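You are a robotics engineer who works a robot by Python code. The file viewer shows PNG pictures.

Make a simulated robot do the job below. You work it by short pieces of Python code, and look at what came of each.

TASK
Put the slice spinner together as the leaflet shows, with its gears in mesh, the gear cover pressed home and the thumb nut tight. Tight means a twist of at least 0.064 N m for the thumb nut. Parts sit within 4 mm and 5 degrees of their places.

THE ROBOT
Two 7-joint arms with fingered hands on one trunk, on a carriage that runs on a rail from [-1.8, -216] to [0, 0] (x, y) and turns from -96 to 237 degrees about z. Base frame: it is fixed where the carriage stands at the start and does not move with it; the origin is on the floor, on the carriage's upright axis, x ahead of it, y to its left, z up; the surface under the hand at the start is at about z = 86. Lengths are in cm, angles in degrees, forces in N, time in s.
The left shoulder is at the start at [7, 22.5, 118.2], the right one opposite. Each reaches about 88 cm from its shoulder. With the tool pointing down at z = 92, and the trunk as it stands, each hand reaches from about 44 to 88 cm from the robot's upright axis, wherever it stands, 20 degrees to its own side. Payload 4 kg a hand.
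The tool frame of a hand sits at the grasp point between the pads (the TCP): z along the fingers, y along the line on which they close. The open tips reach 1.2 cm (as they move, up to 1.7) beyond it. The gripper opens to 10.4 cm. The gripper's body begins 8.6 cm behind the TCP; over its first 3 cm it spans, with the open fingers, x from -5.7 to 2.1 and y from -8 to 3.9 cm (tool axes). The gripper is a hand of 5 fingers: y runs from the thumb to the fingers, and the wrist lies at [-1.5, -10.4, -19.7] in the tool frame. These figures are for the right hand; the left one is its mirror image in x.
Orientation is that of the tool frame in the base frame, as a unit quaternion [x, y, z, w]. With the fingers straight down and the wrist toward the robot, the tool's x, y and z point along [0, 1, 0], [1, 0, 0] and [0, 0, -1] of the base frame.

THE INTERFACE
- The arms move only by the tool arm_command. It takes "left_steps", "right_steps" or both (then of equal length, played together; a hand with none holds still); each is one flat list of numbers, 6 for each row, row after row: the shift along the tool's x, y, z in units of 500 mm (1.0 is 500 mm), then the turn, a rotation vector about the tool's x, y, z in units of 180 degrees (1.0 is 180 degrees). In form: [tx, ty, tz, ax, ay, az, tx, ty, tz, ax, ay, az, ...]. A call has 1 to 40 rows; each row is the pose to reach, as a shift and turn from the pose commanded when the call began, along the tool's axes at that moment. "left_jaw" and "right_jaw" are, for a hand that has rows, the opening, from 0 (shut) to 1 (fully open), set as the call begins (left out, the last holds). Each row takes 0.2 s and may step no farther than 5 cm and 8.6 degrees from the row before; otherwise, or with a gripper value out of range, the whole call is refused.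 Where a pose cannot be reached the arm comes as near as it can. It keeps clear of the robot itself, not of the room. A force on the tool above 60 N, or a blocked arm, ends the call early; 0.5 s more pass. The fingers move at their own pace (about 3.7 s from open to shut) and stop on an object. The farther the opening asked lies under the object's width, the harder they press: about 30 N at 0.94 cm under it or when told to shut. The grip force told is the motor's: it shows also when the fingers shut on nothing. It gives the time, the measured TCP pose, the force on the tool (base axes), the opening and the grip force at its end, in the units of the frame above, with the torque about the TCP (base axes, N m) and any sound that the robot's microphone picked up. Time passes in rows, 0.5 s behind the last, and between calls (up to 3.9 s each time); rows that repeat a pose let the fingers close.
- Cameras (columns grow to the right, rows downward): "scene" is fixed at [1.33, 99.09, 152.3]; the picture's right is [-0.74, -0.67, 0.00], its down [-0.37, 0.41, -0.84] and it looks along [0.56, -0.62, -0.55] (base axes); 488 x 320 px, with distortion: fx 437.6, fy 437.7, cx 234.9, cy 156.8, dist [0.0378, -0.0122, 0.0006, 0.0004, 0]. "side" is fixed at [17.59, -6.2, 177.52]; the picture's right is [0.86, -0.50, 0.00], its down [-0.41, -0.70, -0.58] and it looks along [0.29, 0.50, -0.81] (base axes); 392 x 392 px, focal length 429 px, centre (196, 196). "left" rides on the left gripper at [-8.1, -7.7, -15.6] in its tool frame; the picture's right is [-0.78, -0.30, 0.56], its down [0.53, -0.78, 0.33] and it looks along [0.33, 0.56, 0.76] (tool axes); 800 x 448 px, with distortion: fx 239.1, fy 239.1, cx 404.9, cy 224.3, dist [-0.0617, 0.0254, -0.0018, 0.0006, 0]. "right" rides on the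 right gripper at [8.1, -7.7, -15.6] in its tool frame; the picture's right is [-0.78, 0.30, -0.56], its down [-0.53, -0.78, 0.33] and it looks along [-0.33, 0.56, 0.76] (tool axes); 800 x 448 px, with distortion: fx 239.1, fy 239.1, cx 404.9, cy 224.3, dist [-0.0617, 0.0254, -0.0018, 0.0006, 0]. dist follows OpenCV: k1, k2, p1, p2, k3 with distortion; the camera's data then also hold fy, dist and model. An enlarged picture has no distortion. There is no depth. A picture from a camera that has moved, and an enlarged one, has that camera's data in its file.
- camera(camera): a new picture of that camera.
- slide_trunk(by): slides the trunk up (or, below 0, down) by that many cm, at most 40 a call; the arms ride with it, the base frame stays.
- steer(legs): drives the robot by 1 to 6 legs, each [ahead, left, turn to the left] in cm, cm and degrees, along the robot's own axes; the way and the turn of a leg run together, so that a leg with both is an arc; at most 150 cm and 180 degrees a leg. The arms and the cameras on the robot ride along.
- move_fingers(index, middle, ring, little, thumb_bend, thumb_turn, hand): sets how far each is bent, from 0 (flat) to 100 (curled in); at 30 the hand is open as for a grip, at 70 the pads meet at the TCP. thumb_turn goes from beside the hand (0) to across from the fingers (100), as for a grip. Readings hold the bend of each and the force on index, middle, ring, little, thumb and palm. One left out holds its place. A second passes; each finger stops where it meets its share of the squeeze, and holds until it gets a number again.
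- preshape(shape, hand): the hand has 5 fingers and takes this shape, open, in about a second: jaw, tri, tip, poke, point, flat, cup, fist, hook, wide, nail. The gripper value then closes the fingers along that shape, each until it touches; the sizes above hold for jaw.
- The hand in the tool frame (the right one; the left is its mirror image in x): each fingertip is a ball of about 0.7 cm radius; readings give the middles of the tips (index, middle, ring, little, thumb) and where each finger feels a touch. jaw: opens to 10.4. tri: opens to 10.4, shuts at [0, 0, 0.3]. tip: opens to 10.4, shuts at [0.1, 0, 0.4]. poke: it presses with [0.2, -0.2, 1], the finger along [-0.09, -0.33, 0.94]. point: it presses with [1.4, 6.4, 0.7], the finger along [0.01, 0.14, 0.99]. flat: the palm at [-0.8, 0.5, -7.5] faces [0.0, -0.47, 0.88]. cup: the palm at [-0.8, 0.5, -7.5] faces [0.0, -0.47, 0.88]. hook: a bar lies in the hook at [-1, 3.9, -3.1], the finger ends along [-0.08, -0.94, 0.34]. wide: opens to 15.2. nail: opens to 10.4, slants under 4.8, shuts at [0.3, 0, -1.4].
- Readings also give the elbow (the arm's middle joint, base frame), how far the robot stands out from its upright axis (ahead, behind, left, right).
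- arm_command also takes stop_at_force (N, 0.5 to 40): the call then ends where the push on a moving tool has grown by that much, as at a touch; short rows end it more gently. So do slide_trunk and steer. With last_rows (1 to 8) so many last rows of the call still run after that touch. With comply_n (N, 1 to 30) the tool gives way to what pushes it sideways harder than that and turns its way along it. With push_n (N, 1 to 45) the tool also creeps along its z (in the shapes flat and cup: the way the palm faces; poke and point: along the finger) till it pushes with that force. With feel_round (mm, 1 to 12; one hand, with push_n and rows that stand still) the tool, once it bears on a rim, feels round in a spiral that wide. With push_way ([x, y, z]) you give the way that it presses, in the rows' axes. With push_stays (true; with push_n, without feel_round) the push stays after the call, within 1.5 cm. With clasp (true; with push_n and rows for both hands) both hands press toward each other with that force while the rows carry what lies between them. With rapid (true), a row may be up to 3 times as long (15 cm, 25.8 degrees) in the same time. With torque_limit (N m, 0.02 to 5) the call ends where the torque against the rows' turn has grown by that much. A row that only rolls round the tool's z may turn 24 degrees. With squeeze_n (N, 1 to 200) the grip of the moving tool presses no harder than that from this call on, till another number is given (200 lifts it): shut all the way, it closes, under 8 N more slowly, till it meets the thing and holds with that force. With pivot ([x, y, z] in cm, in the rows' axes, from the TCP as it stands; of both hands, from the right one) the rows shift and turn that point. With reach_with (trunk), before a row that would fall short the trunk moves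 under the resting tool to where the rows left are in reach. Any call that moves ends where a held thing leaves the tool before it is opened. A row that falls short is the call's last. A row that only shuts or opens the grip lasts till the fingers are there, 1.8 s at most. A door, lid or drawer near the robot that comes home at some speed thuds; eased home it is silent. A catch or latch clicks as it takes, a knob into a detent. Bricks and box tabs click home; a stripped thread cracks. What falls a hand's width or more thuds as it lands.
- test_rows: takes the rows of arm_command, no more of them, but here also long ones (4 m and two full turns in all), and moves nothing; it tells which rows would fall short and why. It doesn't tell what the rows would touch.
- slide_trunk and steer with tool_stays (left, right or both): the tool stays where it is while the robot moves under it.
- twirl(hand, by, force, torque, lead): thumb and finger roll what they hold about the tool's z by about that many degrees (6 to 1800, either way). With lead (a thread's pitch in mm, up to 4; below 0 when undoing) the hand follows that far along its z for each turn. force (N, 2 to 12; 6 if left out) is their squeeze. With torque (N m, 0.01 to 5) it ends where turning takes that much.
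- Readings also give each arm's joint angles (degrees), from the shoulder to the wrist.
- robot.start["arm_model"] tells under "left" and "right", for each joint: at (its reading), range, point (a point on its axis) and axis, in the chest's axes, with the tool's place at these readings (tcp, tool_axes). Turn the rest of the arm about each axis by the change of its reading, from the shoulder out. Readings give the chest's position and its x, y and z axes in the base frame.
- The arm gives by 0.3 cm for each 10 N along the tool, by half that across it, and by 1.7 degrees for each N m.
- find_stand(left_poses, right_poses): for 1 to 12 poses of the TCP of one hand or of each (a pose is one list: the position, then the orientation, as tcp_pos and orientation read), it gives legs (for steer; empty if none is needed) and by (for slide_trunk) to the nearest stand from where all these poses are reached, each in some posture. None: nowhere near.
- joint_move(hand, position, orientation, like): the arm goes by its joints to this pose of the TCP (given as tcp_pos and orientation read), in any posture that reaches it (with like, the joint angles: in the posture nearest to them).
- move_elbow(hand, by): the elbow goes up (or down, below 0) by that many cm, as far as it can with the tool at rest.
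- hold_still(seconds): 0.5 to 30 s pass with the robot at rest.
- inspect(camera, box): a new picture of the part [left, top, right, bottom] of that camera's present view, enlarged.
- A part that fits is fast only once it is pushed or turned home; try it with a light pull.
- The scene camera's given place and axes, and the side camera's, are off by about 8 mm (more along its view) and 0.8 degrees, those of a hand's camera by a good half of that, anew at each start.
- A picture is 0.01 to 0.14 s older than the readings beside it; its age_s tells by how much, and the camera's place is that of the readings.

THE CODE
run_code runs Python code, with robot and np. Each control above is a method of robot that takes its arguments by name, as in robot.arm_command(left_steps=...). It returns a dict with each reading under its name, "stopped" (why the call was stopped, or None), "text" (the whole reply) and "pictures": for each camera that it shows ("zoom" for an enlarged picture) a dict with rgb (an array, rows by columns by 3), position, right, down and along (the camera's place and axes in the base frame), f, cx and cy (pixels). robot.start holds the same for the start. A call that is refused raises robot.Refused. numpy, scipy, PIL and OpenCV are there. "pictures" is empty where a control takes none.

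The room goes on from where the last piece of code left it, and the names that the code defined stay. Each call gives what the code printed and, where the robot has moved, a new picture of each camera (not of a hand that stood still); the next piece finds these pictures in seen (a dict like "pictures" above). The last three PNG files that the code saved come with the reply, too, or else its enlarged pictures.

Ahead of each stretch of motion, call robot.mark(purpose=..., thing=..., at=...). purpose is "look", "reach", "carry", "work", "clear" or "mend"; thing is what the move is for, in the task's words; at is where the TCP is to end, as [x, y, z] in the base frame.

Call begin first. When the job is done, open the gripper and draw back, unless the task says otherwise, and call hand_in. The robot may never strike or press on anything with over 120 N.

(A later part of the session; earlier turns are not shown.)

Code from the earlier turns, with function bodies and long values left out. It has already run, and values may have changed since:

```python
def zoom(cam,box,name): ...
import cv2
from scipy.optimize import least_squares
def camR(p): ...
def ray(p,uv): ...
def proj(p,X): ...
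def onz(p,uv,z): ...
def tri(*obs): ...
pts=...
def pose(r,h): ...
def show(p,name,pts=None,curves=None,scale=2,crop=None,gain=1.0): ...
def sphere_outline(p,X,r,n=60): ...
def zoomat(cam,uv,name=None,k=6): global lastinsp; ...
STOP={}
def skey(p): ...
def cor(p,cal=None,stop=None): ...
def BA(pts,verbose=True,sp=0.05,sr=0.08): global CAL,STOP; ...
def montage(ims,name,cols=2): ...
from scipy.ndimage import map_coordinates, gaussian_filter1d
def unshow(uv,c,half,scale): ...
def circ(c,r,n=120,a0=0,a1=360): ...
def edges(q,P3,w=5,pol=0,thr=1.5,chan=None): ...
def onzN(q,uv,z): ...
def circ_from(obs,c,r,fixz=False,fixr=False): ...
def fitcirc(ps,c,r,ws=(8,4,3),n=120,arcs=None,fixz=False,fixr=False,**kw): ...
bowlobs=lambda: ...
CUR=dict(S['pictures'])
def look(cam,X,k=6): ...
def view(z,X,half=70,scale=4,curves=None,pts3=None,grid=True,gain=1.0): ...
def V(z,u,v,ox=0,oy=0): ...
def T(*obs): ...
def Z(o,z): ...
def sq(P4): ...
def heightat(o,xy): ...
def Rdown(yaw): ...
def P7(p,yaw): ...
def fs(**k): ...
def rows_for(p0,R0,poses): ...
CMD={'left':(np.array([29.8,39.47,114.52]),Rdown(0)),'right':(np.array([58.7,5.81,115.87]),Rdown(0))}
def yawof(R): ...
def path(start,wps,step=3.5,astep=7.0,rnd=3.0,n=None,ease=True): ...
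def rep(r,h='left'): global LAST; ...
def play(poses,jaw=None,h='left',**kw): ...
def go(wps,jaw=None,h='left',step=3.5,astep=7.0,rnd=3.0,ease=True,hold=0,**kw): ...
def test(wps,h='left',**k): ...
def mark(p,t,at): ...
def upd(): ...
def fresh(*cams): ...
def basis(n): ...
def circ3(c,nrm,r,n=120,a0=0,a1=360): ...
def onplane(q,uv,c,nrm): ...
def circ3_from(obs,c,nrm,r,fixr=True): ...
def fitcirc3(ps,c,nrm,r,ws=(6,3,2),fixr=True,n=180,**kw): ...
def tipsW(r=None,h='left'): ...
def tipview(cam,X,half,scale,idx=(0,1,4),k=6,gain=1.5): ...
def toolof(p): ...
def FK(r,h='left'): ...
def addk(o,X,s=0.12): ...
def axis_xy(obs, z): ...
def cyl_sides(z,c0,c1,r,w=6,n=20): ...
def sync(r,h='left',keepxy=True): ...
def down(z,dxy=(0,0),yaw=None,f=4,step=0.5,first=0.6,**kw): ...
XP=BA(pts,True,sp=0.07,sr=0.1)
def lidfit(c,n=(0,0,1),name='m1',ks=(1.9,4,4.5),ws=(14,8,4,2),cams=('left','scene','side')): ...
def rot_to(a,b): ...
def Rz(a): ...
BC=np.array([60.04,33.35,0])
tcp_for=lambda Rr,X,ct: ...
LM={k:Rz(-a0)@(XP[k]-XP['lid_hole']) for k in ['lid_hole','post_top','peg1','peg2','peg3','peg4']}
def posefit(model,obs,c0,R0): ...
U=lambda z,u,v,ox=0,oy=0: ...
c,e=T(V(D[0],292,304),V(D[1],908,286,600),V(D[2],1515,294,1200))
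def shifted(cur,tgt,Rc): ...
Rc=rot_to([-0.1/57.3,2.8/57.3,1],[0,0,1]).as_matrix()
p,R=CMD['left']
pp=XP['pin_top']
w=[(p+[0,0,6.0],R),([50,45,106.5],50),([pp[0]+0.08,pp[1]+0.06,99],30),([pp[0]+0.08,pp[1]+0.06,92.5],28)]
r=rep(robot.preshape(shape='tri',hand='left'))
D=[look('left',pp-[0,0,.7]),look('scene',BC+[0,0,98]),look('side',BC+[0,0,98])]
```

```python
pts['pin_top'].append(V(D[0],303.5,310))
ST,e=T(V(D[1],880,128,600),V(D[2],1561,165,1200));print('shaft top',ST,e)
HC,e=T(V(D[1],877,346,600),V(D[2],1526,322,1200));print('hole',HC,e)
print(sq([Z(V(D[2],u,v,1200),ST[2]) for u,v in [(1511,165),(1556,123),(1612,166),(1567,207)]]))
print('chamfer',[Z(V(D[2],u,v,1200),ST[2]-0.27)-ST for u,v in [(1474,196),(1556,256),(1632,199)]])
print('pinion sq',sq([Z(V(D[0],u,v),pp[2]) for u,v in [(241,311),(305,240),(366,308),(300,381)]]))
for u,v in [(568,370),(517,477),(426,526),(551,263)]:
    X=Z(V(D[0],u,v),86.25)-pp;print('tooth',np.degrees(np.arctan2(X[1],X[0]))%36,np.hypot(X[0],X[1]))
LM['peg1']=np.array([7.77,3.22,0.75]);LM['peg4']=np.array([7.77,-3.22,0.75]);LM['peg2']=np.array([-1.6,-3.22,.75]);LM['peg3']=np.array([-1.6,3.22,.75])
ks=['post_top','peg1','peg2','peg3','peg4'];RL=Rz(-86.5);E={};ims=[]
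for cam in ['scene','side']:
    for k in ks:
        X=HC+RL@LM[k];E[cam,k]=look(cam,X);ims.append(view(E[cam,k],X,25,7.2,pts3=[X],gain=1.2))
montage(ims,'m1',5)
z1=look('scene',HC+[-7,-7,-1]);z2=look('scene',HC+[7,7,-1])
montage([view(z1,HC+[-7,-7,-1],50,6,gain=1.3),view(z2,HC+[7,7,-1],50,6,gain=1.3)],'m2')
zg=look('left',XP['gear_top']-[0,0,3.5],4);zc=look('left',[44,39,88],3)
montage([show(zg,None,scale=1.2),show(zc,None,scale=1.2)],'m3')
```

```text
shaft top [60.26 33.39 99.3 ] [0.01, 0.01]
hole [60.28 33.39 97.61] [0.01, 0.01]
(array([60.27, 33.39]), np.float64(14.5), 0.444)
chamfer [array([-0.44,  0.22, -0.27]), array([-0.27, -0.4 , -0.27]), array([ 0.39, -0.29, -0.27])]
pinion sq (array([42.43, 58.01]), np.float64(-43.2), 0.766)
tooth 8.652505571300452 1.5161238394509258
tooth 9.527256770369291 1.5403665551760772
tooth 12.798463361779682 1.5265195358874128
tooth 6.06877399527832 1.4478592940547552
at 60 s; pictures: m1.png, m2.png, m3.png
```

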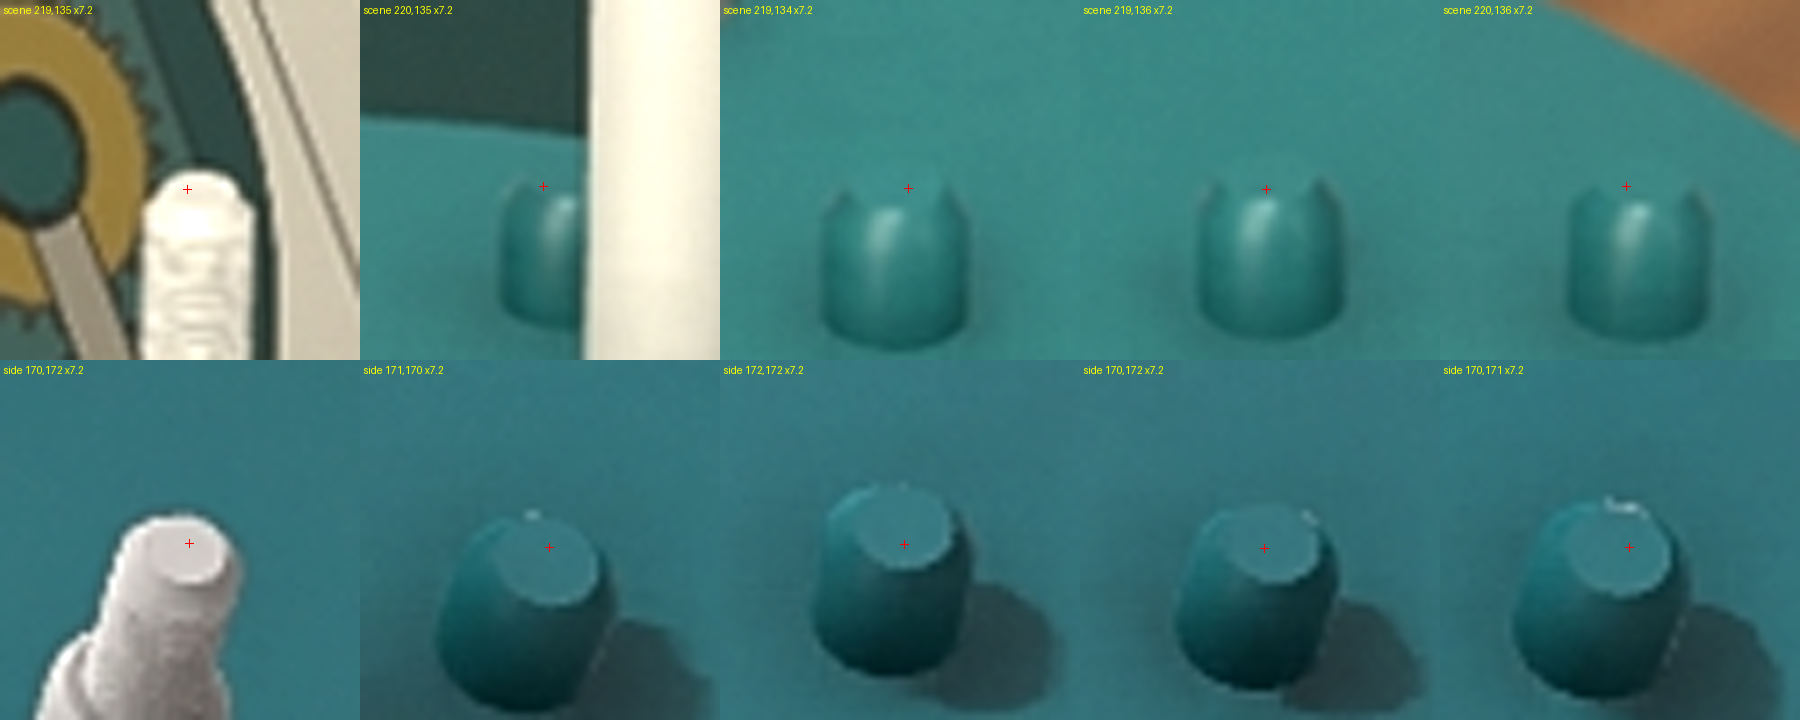

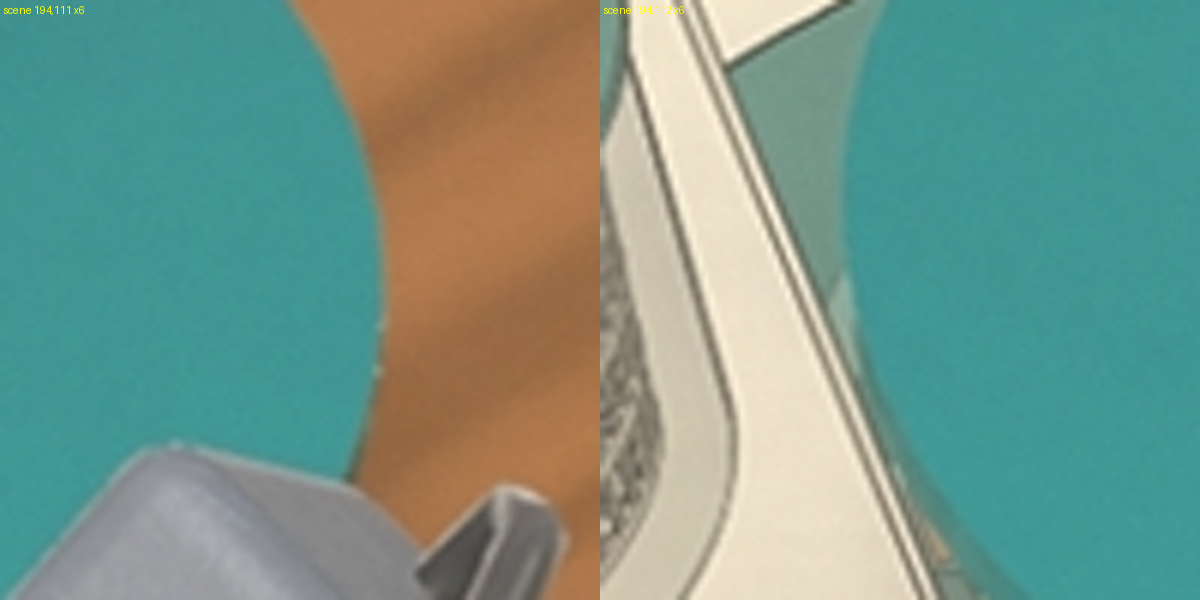

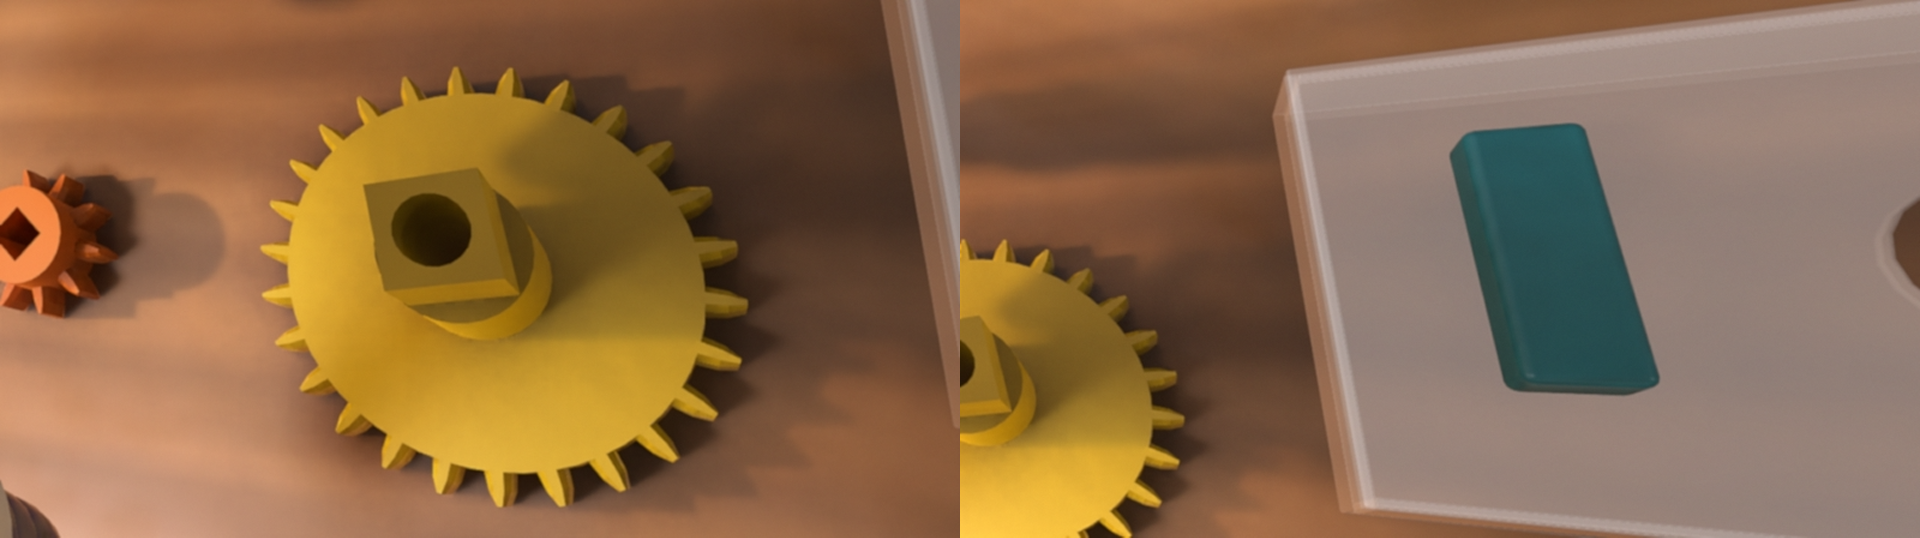

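```python
obs=[(k,V(E['scene',k],u,v,360*i)) for i,(k,(u,v)) in enumerate(zip(ks,[(198,190),(569,178),(897,183),(1270,173),(1643,180)])) if k!='peg1']+[(k,V(E['side',k],u,v,360*i,360)) for i,(k,(u,v)) in enumerate(zip(ks,[(186,549),(548,561),(903,527),(1270,543),(1618,551)]))]+[('lid_hole',V(D[1],877,346,600)),('lid_hole',V(D[2],1526,322,1200))]
LC,RL,e=posefit(LM,obs,HC,RL);print(LC,RL[:2,2]*57.3,np.degrees(np.arctan2(RL[1,0],RL[0,0])),e)
PT=T(obs[0][1],obs[4][1])[0];print('post',PT)
t,R=toolof(D[0]);X=Z(V(D[0],303.5,310),pp[2]);d=X-t;print('tool',t,'pinion',X,CMD['left'][0])
p=CMD['left'][0];g=p+[d[0]*0.5,d[1],0]
zs_=list(np.arange(92.1,88.0,-0.45))+list(np.arange(87.8,86.85,-0.15))
r=play([(np.array([g[0],g[1],z]),Rdown(28)) for z in zs_],jaw=0.36,stop_at_force=2.5,squeeze_n=10)
if r['stopped']: sync(r)
print(r['left_fingertips'])
fresh('left');D=[look('left',pp-[0,0,.7],4),look('scene',pp),look('side',pp)];t,R=toolof(D[0]);print(t)
montage([view(z,pp,s,300/s,curves=[circ(pp,0.97)],gain=1.2) for z,s in zip(D,[200,100,100])],'m1',3)
```

```text
[60.27 33.38 97.66] [-0.01 -0.09] -87.15254056226802 [0.03 0.03 0.02 0.06 0.01 0.02 0.04 0.04 0.02 0.05 0.01]
post [ 60.51  28.82 103.86]
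tool [42.42 58.08 92.31] pinion [42.43 58.   87.91] [42.58 58.08 92.5 ]
t 65.2 stopped: stopped in row 16 (left hand): the force on the tool changed by as much as was asked; the commanded pose now lies on the row's line, as far along as the tool got | tcp [42.4  58.05 87.26] yaw 28.2 z-axis [-0.1  0.1] | F [-0.2, 0.3, 0.0] M [0.01, 0.05, 0.0] | gap 3.68 grip 0.1 [0.1, 0.0, 0.0, 0.0, 0.3, 0.0]
    ["left joints allow a turn about the tool's z of: [180.0, -150.0]", "stopped in row 16 (left hand): the force on the tool changed by as much as was asked; the commanded pose now lies on the row's line, as far along as the tool got"]
[[-0.86, 2.59, 0.38], [0.91, 2.56, 0.42], [2.48, -0.67, -5.46], [3.63, -0.77, -6.21], [0.0, -2.71, 0.34]]
[42.45 57.95 87.19]
at 65 s; pictures: scene, left, side, m1.png
```

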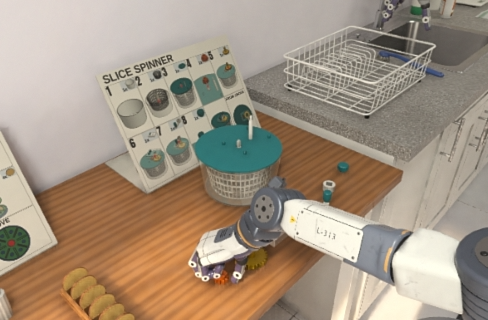

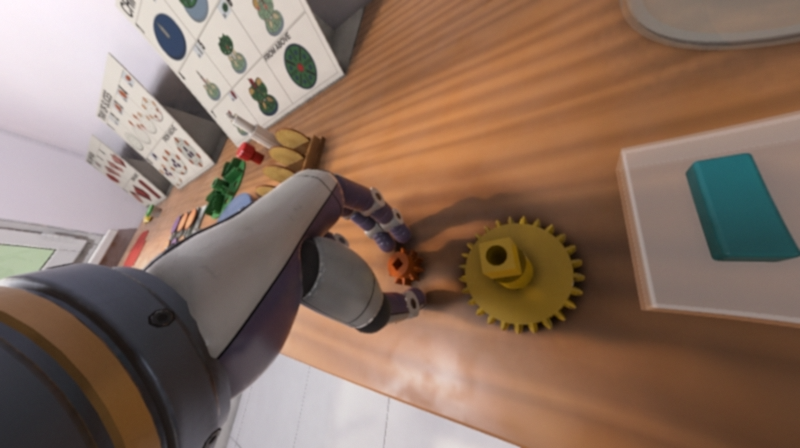

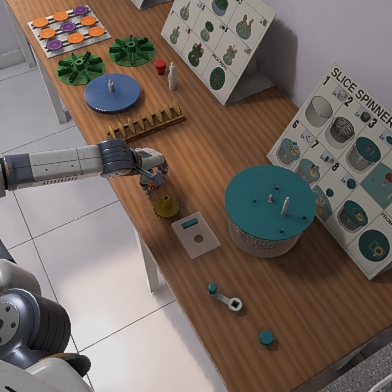

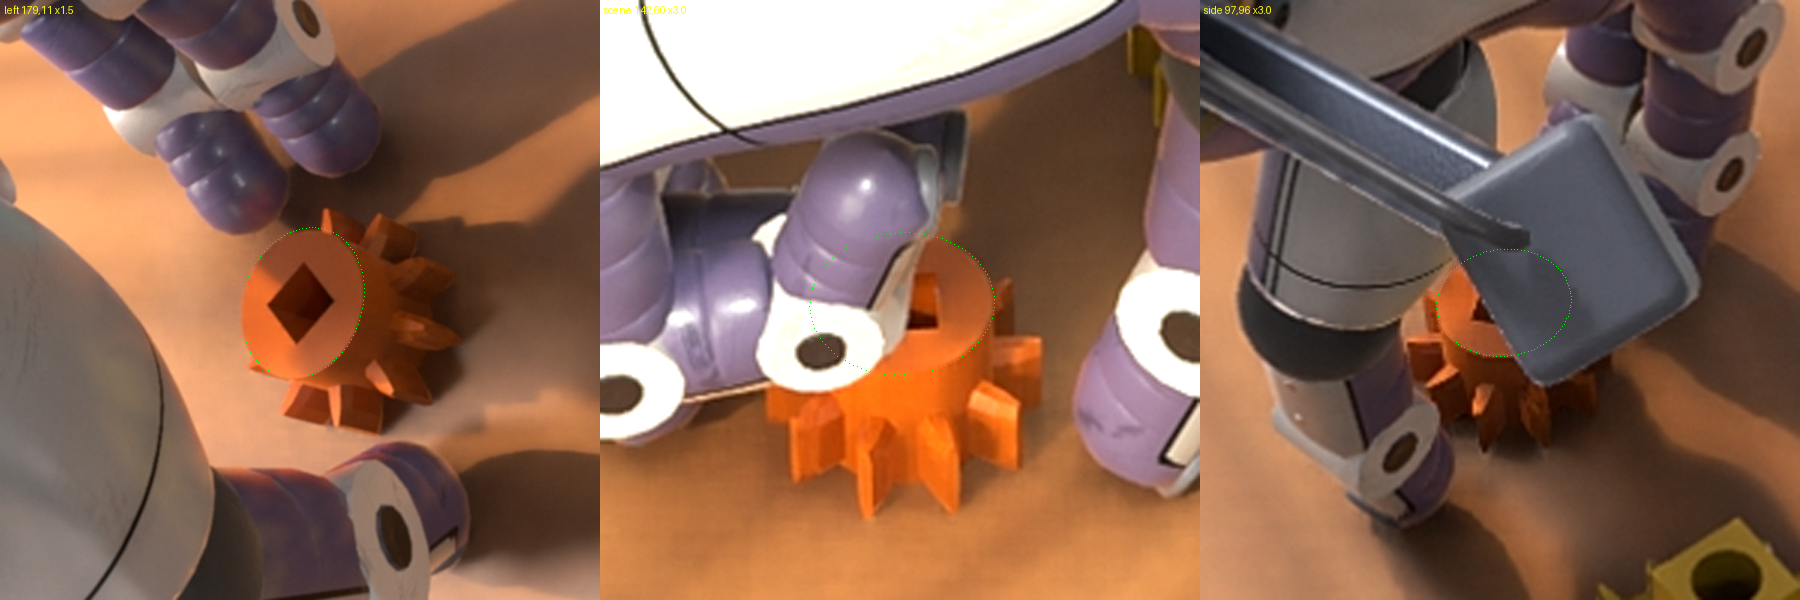

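```python
p,R=CMD['left']
r=play([(p+[0,0,0.06],R)]*4,jaw=0.0,squeeze_n=10)
print(r['left_fingertips'])
fresh('left');D=[look('left',pp-[0,0,.7],5),look('scene',pp)];t,R=toolof(D[0]);print(t)
montage([view(z,pp,s,300/s,curves=[circ(pp,0.97)],gain=1.2) for z,s in zip(D,[200,100])],'m1',2)
```

```text
t 67.2 stopped: None | tcp [42.38 58.03 87.3 ] yaw 28.2 z-axis [-0.1  0.1] | F [-0.5, -0.3, 0.4] M [0.0, -0.03, -0.01] | gap 2.02 grip 10.1 [4.5, 6.5, 0.1, 0.0, 10.1, 0.1]
    ['left_mean force: [-0.09, -0.07, -0.28]', 'left_touch: [[-0.49, 1.42, 0.42], [0.45, 1.4, 0.42], -, -, [0.0, -1.44, 0.4]]', 'right_mean force: [-0.36, 0.12, 0.03]', "left joints allow a turn about the tool's z of: [180.0, -150.0]"]
[[-0.92, 1.66, 0.4], [0.94, 1.8, 0.39], [2.39, -0.73, -6.32], [3.54, -0.69, -6.89], [0.05, -1.72, 0.33]]
[42.43 57.94 87.24]
at 67 s; pictures: scene, left, side, m1.png
```

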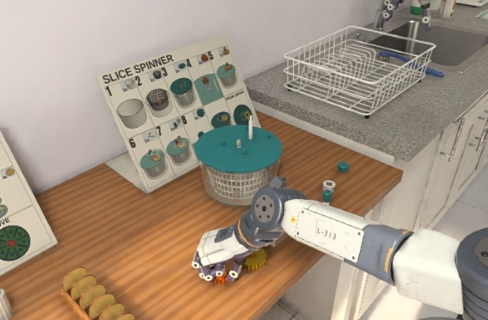

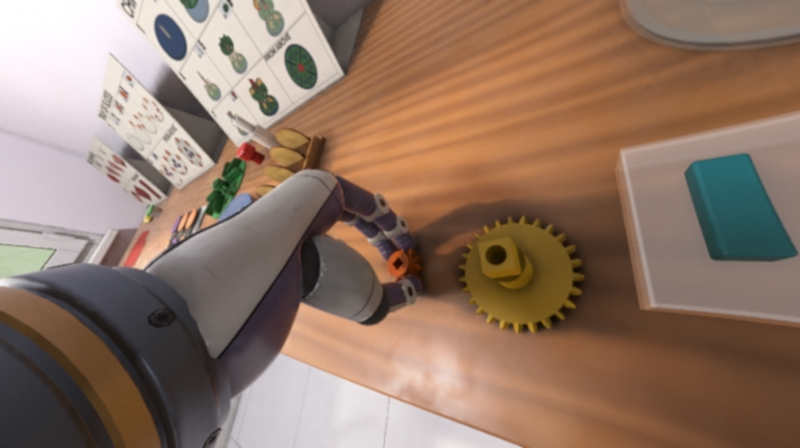

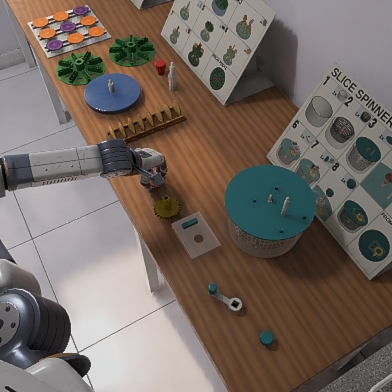

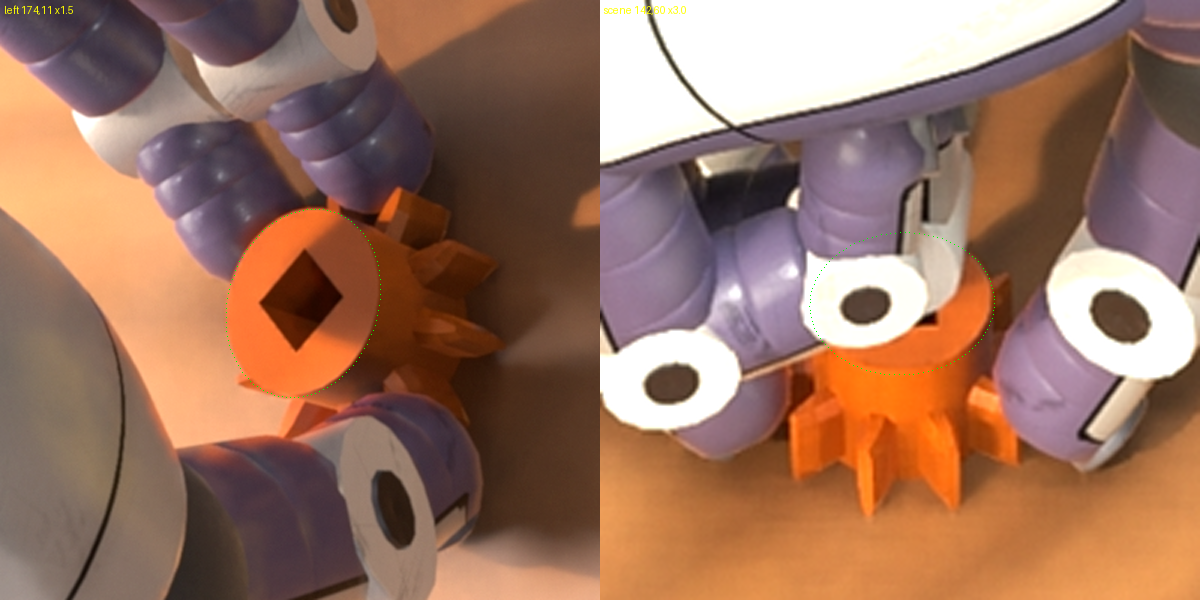

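```python
P4=[Z(V(D[0],u,v),pp[2]) for u,v in [(259,302),(306,249),(343,296),(296,351)]];cq,aq,_=sq(P4);print(cq,aq,R.T@(np.mean(P4,0)-t))
y2=28+14.5-aq-90;print(y2)
p,R=CMD['left'];mark('carry','pinion',[ST[0],ST[1],98.7])
w=[(p+[0,0,8],28),([50,48,104],12),([ST[0]+0.12,ST[1]+0.05,104],y2),([ST[0]+0.12,ST[1]+0.05,101.05],y2)]
test(w)
r=go(w,step=2.8,rnd=2.5)
fresh('left','scene','side')
X=ST+[0,0,0.6];D=[look('left',X,5),look('scene',X),look('side',X)];t,R=toolof(D[0]);print(t,r['left_fingertips'])
montage([view(z,X,s,330/s,pts3=[ST],gain=1.2) for z,s in zip(D,[220,55,55])],'m1',3)
```

```text
[42.52 58.03] -43.4 [ 0.04  0.12 -0.67]
-4.099999999999994
every row is in reach
t 71.2 stopped: None | tcp [ 60.28  33.55 101.04] yaw -4.1 z-axis [-0.1  0.1] | F [0.7, 0.8, -0.5] M [-0.03, -0.01, 0.01] | gap 2.02 grip 10.3 [4.6, 6.5, 0.1, 0.1, 10.1, 0.0]
    ['left_touch: [[-0.46, 1.41, 0.37], [0.49, 1.43, 0.36], -, -, [-0.02, -1.42, 0.45]]', "left joints allow a turn about the tool's z of: [140.0, -170.0]"]
[ 60.25  33.42 100.99] [[-0.92, 1.66, 0.4], [0.87, 1.61, 0.35], [2.58, -0.47, -6.48], [3.68, -0.61, -7.01], [0.05, -1.72, 0.33]]
at 71 s; pictures: scene, left, side, m1.png
```

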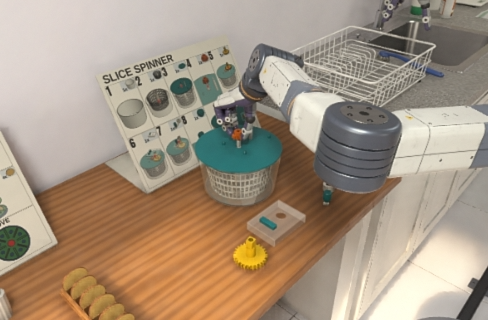

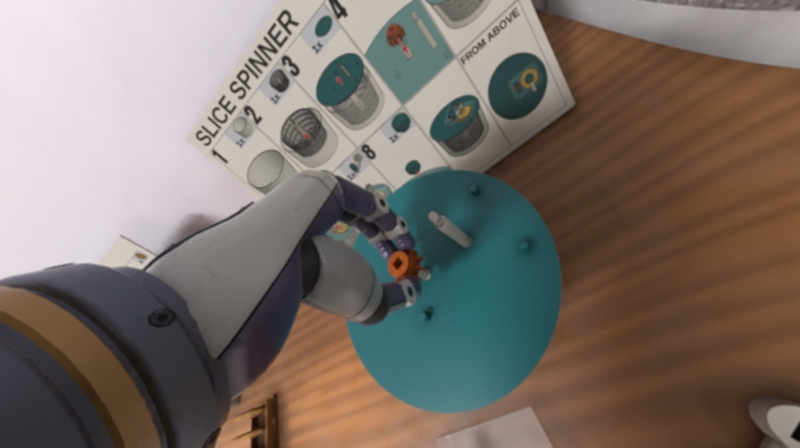

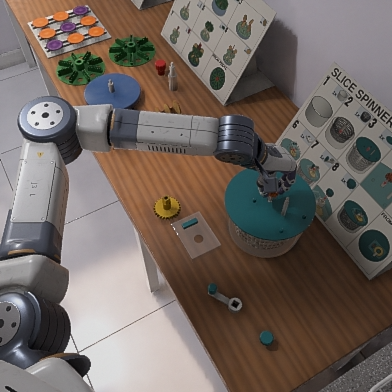

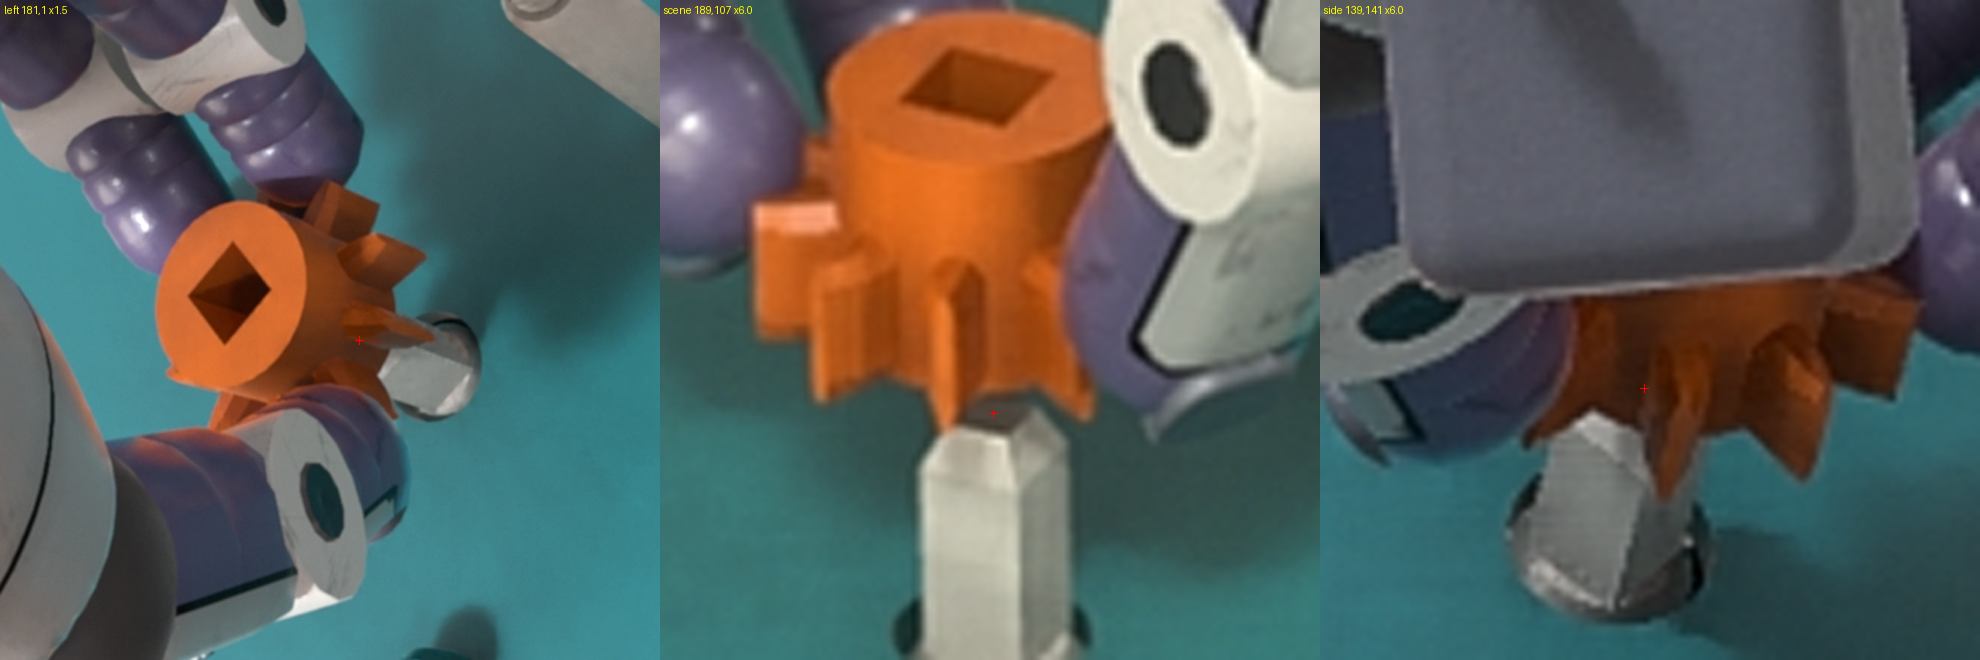

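```python
def stopfix(obs,sp=0.12,sr=0.1,sg=0.02):
    k=skey(obs[0][1][0])
    def res(x):
        out=list(x[:3]/sp)+list(x[3:]/np.radians(sr))
        for Xk,(p,uv) in obs:
            oo,d=ray(cor(p,None,{k:x}),uv);out+=list(np.cross(Xk-oo,d)/sg)
        return np.array(out)
    s=least_squares(res,np.zeros(6),x_scale=[.1]*3+[.002]*3,loss='soft_l1');STOP[k]=s.x
    print('stopfix',s.x[:3],np.degrees(s.x[3:]),np.linalg.norm(s.fun[6:].reshape(-1,3),axis=1)*sg)
def autotop(X,r,ws=(12,7,4,2)):
    z=look('left',X);cc,rr,e,_=fitcirc([z],X,r,ws=ws,n=48,fixz=True,fixr=True)
    return z,cc,(z,proj(cor(z),cc)[0]),e
z,cc,ob,e=autotop(PT,0.2);print(cc-PT,e)
view(z,PT,75,3,curves=[circ(cc,0.2)],pts3=[PT]).save('m2.png')
stopfix([(PT,ob),(HC,V(D[0],437,366))])
PM={('s',i):Rz(45+90*i)@[0.541,0,0]+[0,0,1.68] for i in range(4)}
PM.update({('t',i):Rz(36*i)@np.array([1.46,0,0.]) for i in range(10)})
def nearest(model,c,Rm,o,kind):
    ks=[k for k in model if k[0]==kind];uv=proj(cor(o[0]),np.array([Rm@model[k]+c for k in ks]));return ks[int(np.argmin(np.linalg.norm(uv-o[1],axis=1)))],o
c0=np.array([60.35,33.45,100.0]);R0=Rz(14.5)
obs=[nearest(PM,c0,R0,V(D[0],u,v),'s') for u,v in [(188,296),(234,241),(272,288),(226,344)]]+[nearest(PM,c0,R0,V(D[1],u,v,660),'s') for u,v in [(899,98),(953,46),(1057,74),(1003,129)]]
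obs+=[nearest(PM,c0,R0,V(D[2],u,v,1320),'t') for u,v in [(1525,446),(1664,498),(1806,480),(1897,398)]]+[nearest(PM,c0,R0,V(D[1],u,v,660),'t') for u,v in [(757,336),(821,402),(947,431),(1090,419)]]+[nearest(PM,c0,R0,V(D[0],u,v),'t') for u,v in [(426,256),(436,336),(396,418)]]
pc,Rp,e=posefit(PM,obs,c0,R0);print(pc,Rp[:2,2]*57.3,np.degrees(np.arctan2(Rp[1,0],Rp[0,0])),e)
```

```text
[-0.    0.01  0.  ] 0.0033543705506891563
stopfix [ 0.   -0.01  0.01] [ 0.06 -0.02 -0.02] [0.02 0.02]
[ 60.35  33.4  100.04] [0.47 1.37] 15.315908632256457 [0.   0.01 0.01 0.01 0.03 0.02 0.01 0.01 0.02 0.02 0.02 0.02 0.01 0.02 0.   0.03 0.02 0.01 0.03]
at 71 s; pictures: m2.png
```

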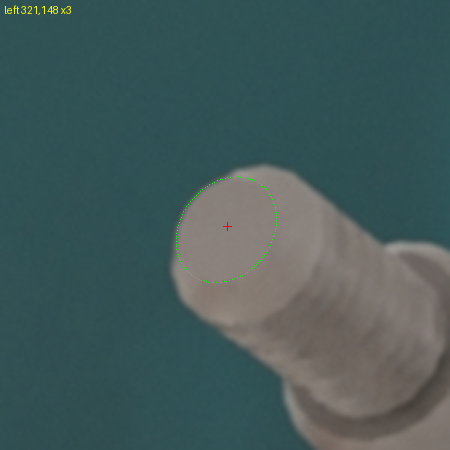

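```python
Rc=Rz(14.6)@Rp.T
w=[shifted(pc,[60.27,33.39,99.6],Rc),shifted(pc,[60.27,33.39,97.6],Rc)]
r=go(w,step=0.3,astep=1.2,rnd=0.01,ease=False,stop_at_force=3)
if r['stopped']: sync(r)
print(w[-1][0],r['left_fingertips'])
fresh('left')
X=HC+[0,0,0.8];D=[look('left',X,5),look('scene',X),look('side',X)];t,R=toolof(D[0]);print(t)
montage([view(z,X,s,330/s,curves=[circ(HC+[0,0,1.72],0.97)],gain=1.2) for z,s in zip(D,[220,55,55])],'m1',3)
```

```text
t 73.3 stopped: None | tcp [60.26 33.43 98.78] yaw -5.0 z-axis [0.6 1.5] | F [0.3, -0.2, 2.3] M [-0.02, 0.04, 0.0] | gap 2.0 grip 10.0 [5.0, 7.2, 0.0, 0.0, 11.2, 0.1]
    ['left_touch: [[-0.46, 1.36, 0.42], [0.45, 1.47, 0.38], -, -, [-0.01, -1.37, 0.39]]', "left joints allow a turn about the tool's z of: [170.0, -160.0]"]
[60.29 33.41 98.61] [[-0.92, 1.66, 0.4], [0.81, 1.73, 0.41], [2.58, -0.47, -6.48], [3.68, -0.61, -7.01], [0.05, -1.72, 0.33]]
[59.97 33.45 98.66]
at 73 s; pictures: scene, left, side, m1.png
```

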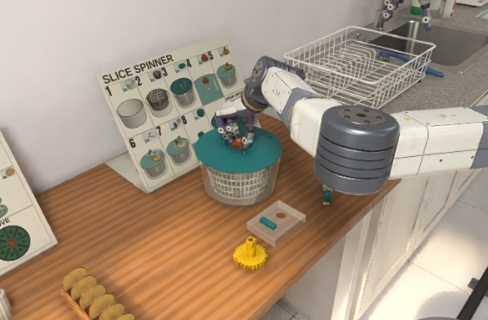

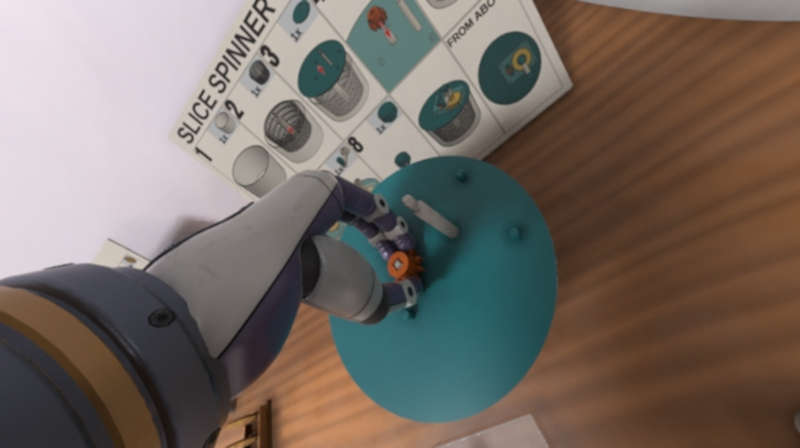

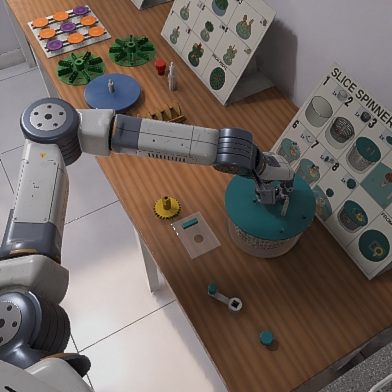

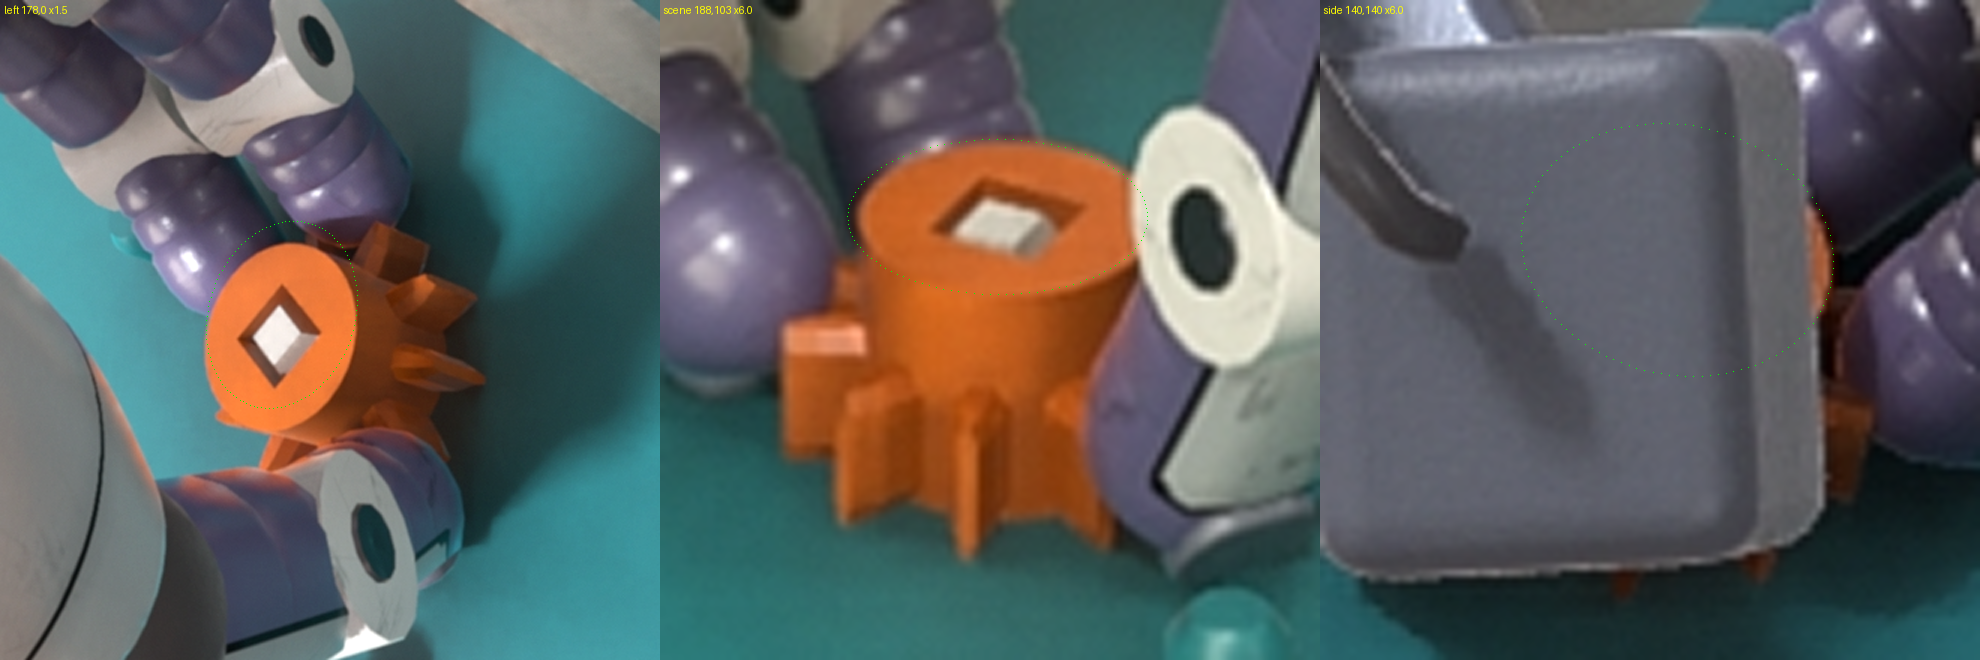

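```python
p,R=CMD['left'];gt=XP['gear_top']
w=[(p+[0,0,5.0],R),([48,45,102],8),([gt[0]+0.12,gt[1]+0.03,98],15),([gt[0]+0.12,gt[1]+0.03,94],15)]
test(w)
mark('clear','pinion',p+[0,0,5])
r=play([(p+[0,0,0.12],R)]*3,jaw=0.33)
assert r['left_finger_gap']>2.9
mark('reach','big gear',[gt[0],gt[1],89.2])
r=go(w,step=2.8,rnd=2.5)
fresh('left','scene','side')
D=[look('left',gt-[0,0,3.5],4),look('scene',HC+[0,0,1]),look('side',HC+[0,0,1])];print(toolof(D[0])[0])
Rp=Rz(14.6);P3=[Rp@v+HC+[0,0,.04] for v in PM.values()]
GM={('s',i):Rz(45+90*i)@[1.023,0,0]+[0,0,4.93] for i in range(4)}
GM.update({('t',i):Rz(360/28*i)@np.array([3.48,0,0.])+[0,0,0.93] for i in range(28)});GM.update({('b',i):Rz(360/28*i)@np.array([3.48,0,0.]) for i in range(28)})
G3=[Rz(8.4)@v+gt-[0,0,4.93] for k,v in GM.items() if k[0]!='b']
montage([view(D[0],gt-[0,0,3.5],200,1.5,pts3=G3),view(D[1],HC+[0,0,1],50,6,pts3=P3),view(D[2],HC+[0,0,1],50,6,pts3=P3)],'m1',3)
```

```text
every row is in reach
t 74.4 stopped: None | tcp [60.26 33.42 98.8 ] yaw -4.9 z-axis [0.5 1.5] | F [0.6, -0.3, 0.3] M [-0.02, 0.0, 0.02] | gap 3.42 grip 0.1 [0.0, 0.0, 0.0, 0.0, 0.4, 0.0]
    ['left_mean force: [0.32, -0.19, 0.61]', 'left_touch: [-, -, -, -, [-0.38, -3.0, 1.24]]', 'right_mean force: [-0.06, 0.13, 0.37]', "left joints allow a turn about the tool's z of: [170.0, -160.0]"]
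t 77.8 stopped: None | tcp [42.   49.81 94.07] yaw 14.8 z-axis [0.2 0.1] | F [0.8, 0.3, 1.2] M [0.03, 0.0, -0.02] | gap 3.48 grip 0.1 [0.0, 0.0, 0.1, 0.1, 0.0, 0.1]
    ["left joints allow a turn about the tool's z of: [200.0, -130.0]"]
[41.92 49.96 94.02]
at 78 s; pictures: scene, left, side, m1.png
```

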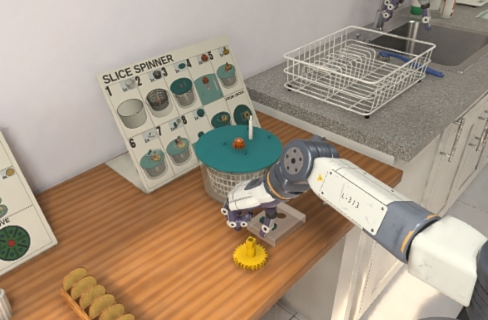

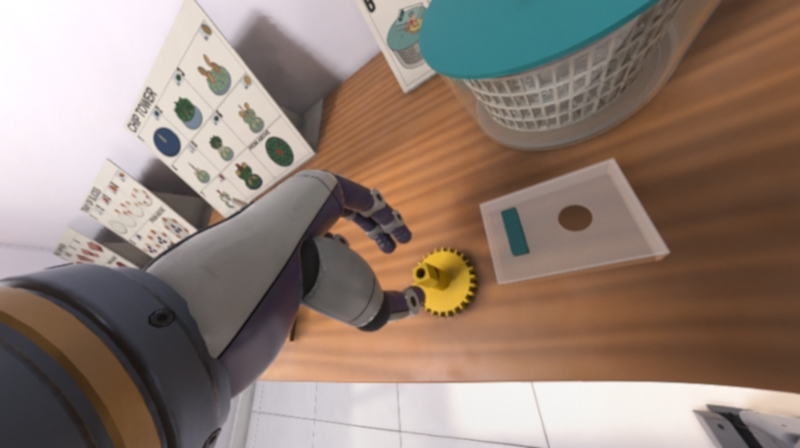

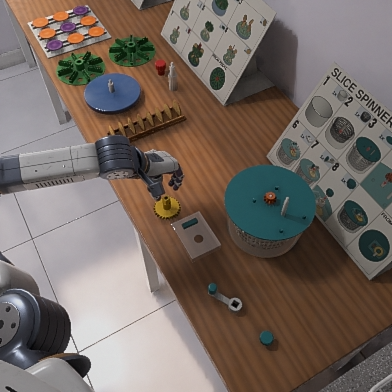

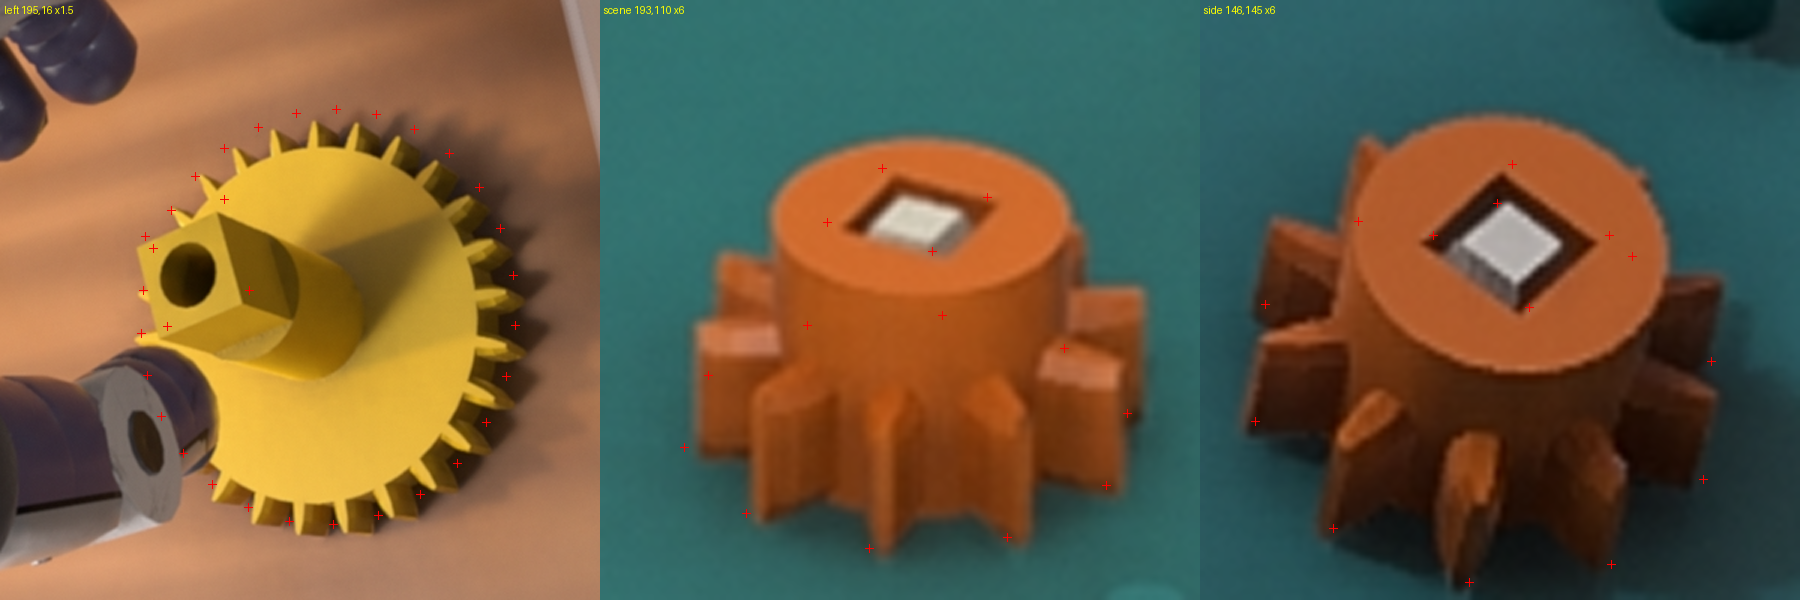

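```python
def teethphase(z,c,nrm=(0,0,1),r=3.25,Ns=(26,27,28,29),mask=None):
    q=cor(z);P=circ3(c,np.array(nrm,float),r,1440);uv=proj(q,P);im=q['rgb'].astype(float)
    v=map_coordinates(im[...,1]-im[...,2],[uv[:,1],uv[:,0]],order=1);a=np.radians(np.arange(1440)/4)
    m=np.ones(1440,bool) if mask is None else ((np.degrees(a)-mask[0])%360<(mask[1]-mask[0])%360)
    v=v[m]-v[m].mean();a=a[m]
    return [(N,round(float(abs(np.mean(v*np.exp(1j*N*a)))),1),round(float(np.degrees(np.angle(np.mean(v*np.exp(1j*N*a))))/N),2)) for N in Ns]
for z in [zg,D[0]]:
    c,r_,e,_=fitcirc([z],gt-[0,0,3.95],3.0,ws=(12,8,4,2),fixz=True,fixr=True,n=240);print(c,r_,e,teethphase(z,c-[0,0,.05]))
print(sq([Z(U(zg,u,v),gt[2]) for u,v in [(364,184),(477,168),(504,280),(383,292)]]),sq([Z(V(D[0],u,v),gt[2]) for u,v in [(137,250),(217,212),(242,304),(159,340)]]))
c0=HC+[-.08,0,0.04];R0=Rz(14.6)
obs=[nearest(PM,c0,R0,V(D[1],u,v,600),'s') for u,v in [(842,229),(896,175),(1000,202),(946,258)]]+[nearest(PM,c0,R0,V(D[2],u,v,1200),'s') for u,v in [(1420,243),(1501,171),(1600,242),(1519,316)]]
obs+=[nearest(PM,c0,R0,V(D[1],u,v,600),'t') for u,v in [(699,456),(759,522),(882,557),(1022,545),(1120,491)]]+[nearest(PM,c0,R0,V(D[2],u,v,1200),'t') for u,v in [(1246,432),(1323,538),(1460,590),(1603,572),(1695,486)]]
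pc,Rp,e=posefit(PM,obs,c0,R0);yp=np.degrees(np.arctan2(Rp[1,0],Rp[0,0]));print('pinion',pc,Rp[:2,2]*57.3,yp,e.max())
def retrack(o):
    z,uv=o;z2=zoomat(z['cam'],proj(CUR[z['cam']],ray(z,uv)[0]+100*ray(z,uv)[1])[0])
    K=lambda p:np.array([[p['f'],0,p['cx']],[0,p['f'],p['cy']],[0,0,1]])
    w=cv2.warpPerspective(z2['rgb'],K(z)@np.linalg.inv(K(z2)),z['rgb'].shape[1::-1],flags=cv2.INTER_CUBIC)
    u,v=int(round(uv[0])),int(round(uv[1]));up=lambda a:cv2.resize(a,None,fx=5,fy=5,interpolation=cv2.INTER_CUBIC)
    m=cv2.matchTemplate(up(w[v-30:v+38,u-34:u+34]),up(z['rgb'][v-10:v+18,u-14:u+14]),cv2.TM_CCOEFF_NORMED);_,mx,_,l=cv2.minMaxLoc(m)
    return (z,(uv[0]+l[0]/5-20,uv[1]+l[1]/5-20)),mx
LOBS=[(k,V(E['scene',k],u,v,360*i)) for i,(k,(u,v)) in enumerate(zip(ks,[(198,190),(569,178),(897,183),(1270,173),(1643,180)])) if k!='peg1']+[(k,V(E['side',k],u,v,360*i,360)) for i,(k,(u,v)) in enumerate(zip(ks,[(186,549),(548,561),(903,527),(1270,543),(1618,551)]))]
def lidtrack():
    global LC,RL,PT
    ob=[(k,)+retrack(o) for k,o in LOBS];print([round(m,2) for k,o,m in ob])
    LC,RL,e=posefit(LM,[(k,o) for k,o,m in ob if m>0.8],LC,RL);PT=LC+RL@LM['post_top']
    print('lid',LC,RL[:2,2]*57.3,np.degrees(np.arctan2(RL[1,0],RL[0,0])),e.max(),'post',PT)
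lidtrack()
```

```text
[42.02 49.96 87.23] 3.0 0.019077168476325124 [(26, 21.9, 1.45), (27, 5.8, -6.12), (28, 2.1, 3.71), (29, 1.3, -1.28)]
[41.92 50.11 87.23] 3.0 0.01600182060721922 [(26, 14.3, 1.15), (27, 6.1, -2.62), (28, 4.0, 3.75), (29, 0.6, -0.49)]
(array([42.02, 49.96]), np.float64(7.8), 1.463) (array([41.91, 50.1 ]), np.float64(8.6), 1.456)
pinion [60.18 33.37 97.64] [-0.18  0.49] 14.868256316903048 0.02334256544446752
[0.98, 0.87, 0.99, 0.98, 0.98, 0.99, 0.99, 0.99, 0.98]
lid [60.24 33.37 97.66] [-0.04 -0.11] -87.1767232539573 0.054711136889983365 post [ 60.46  28.82 103.9 ]
at 78 s; pictures: 279_zoom.png, 280_zoom.png, 281_zoom.png
```

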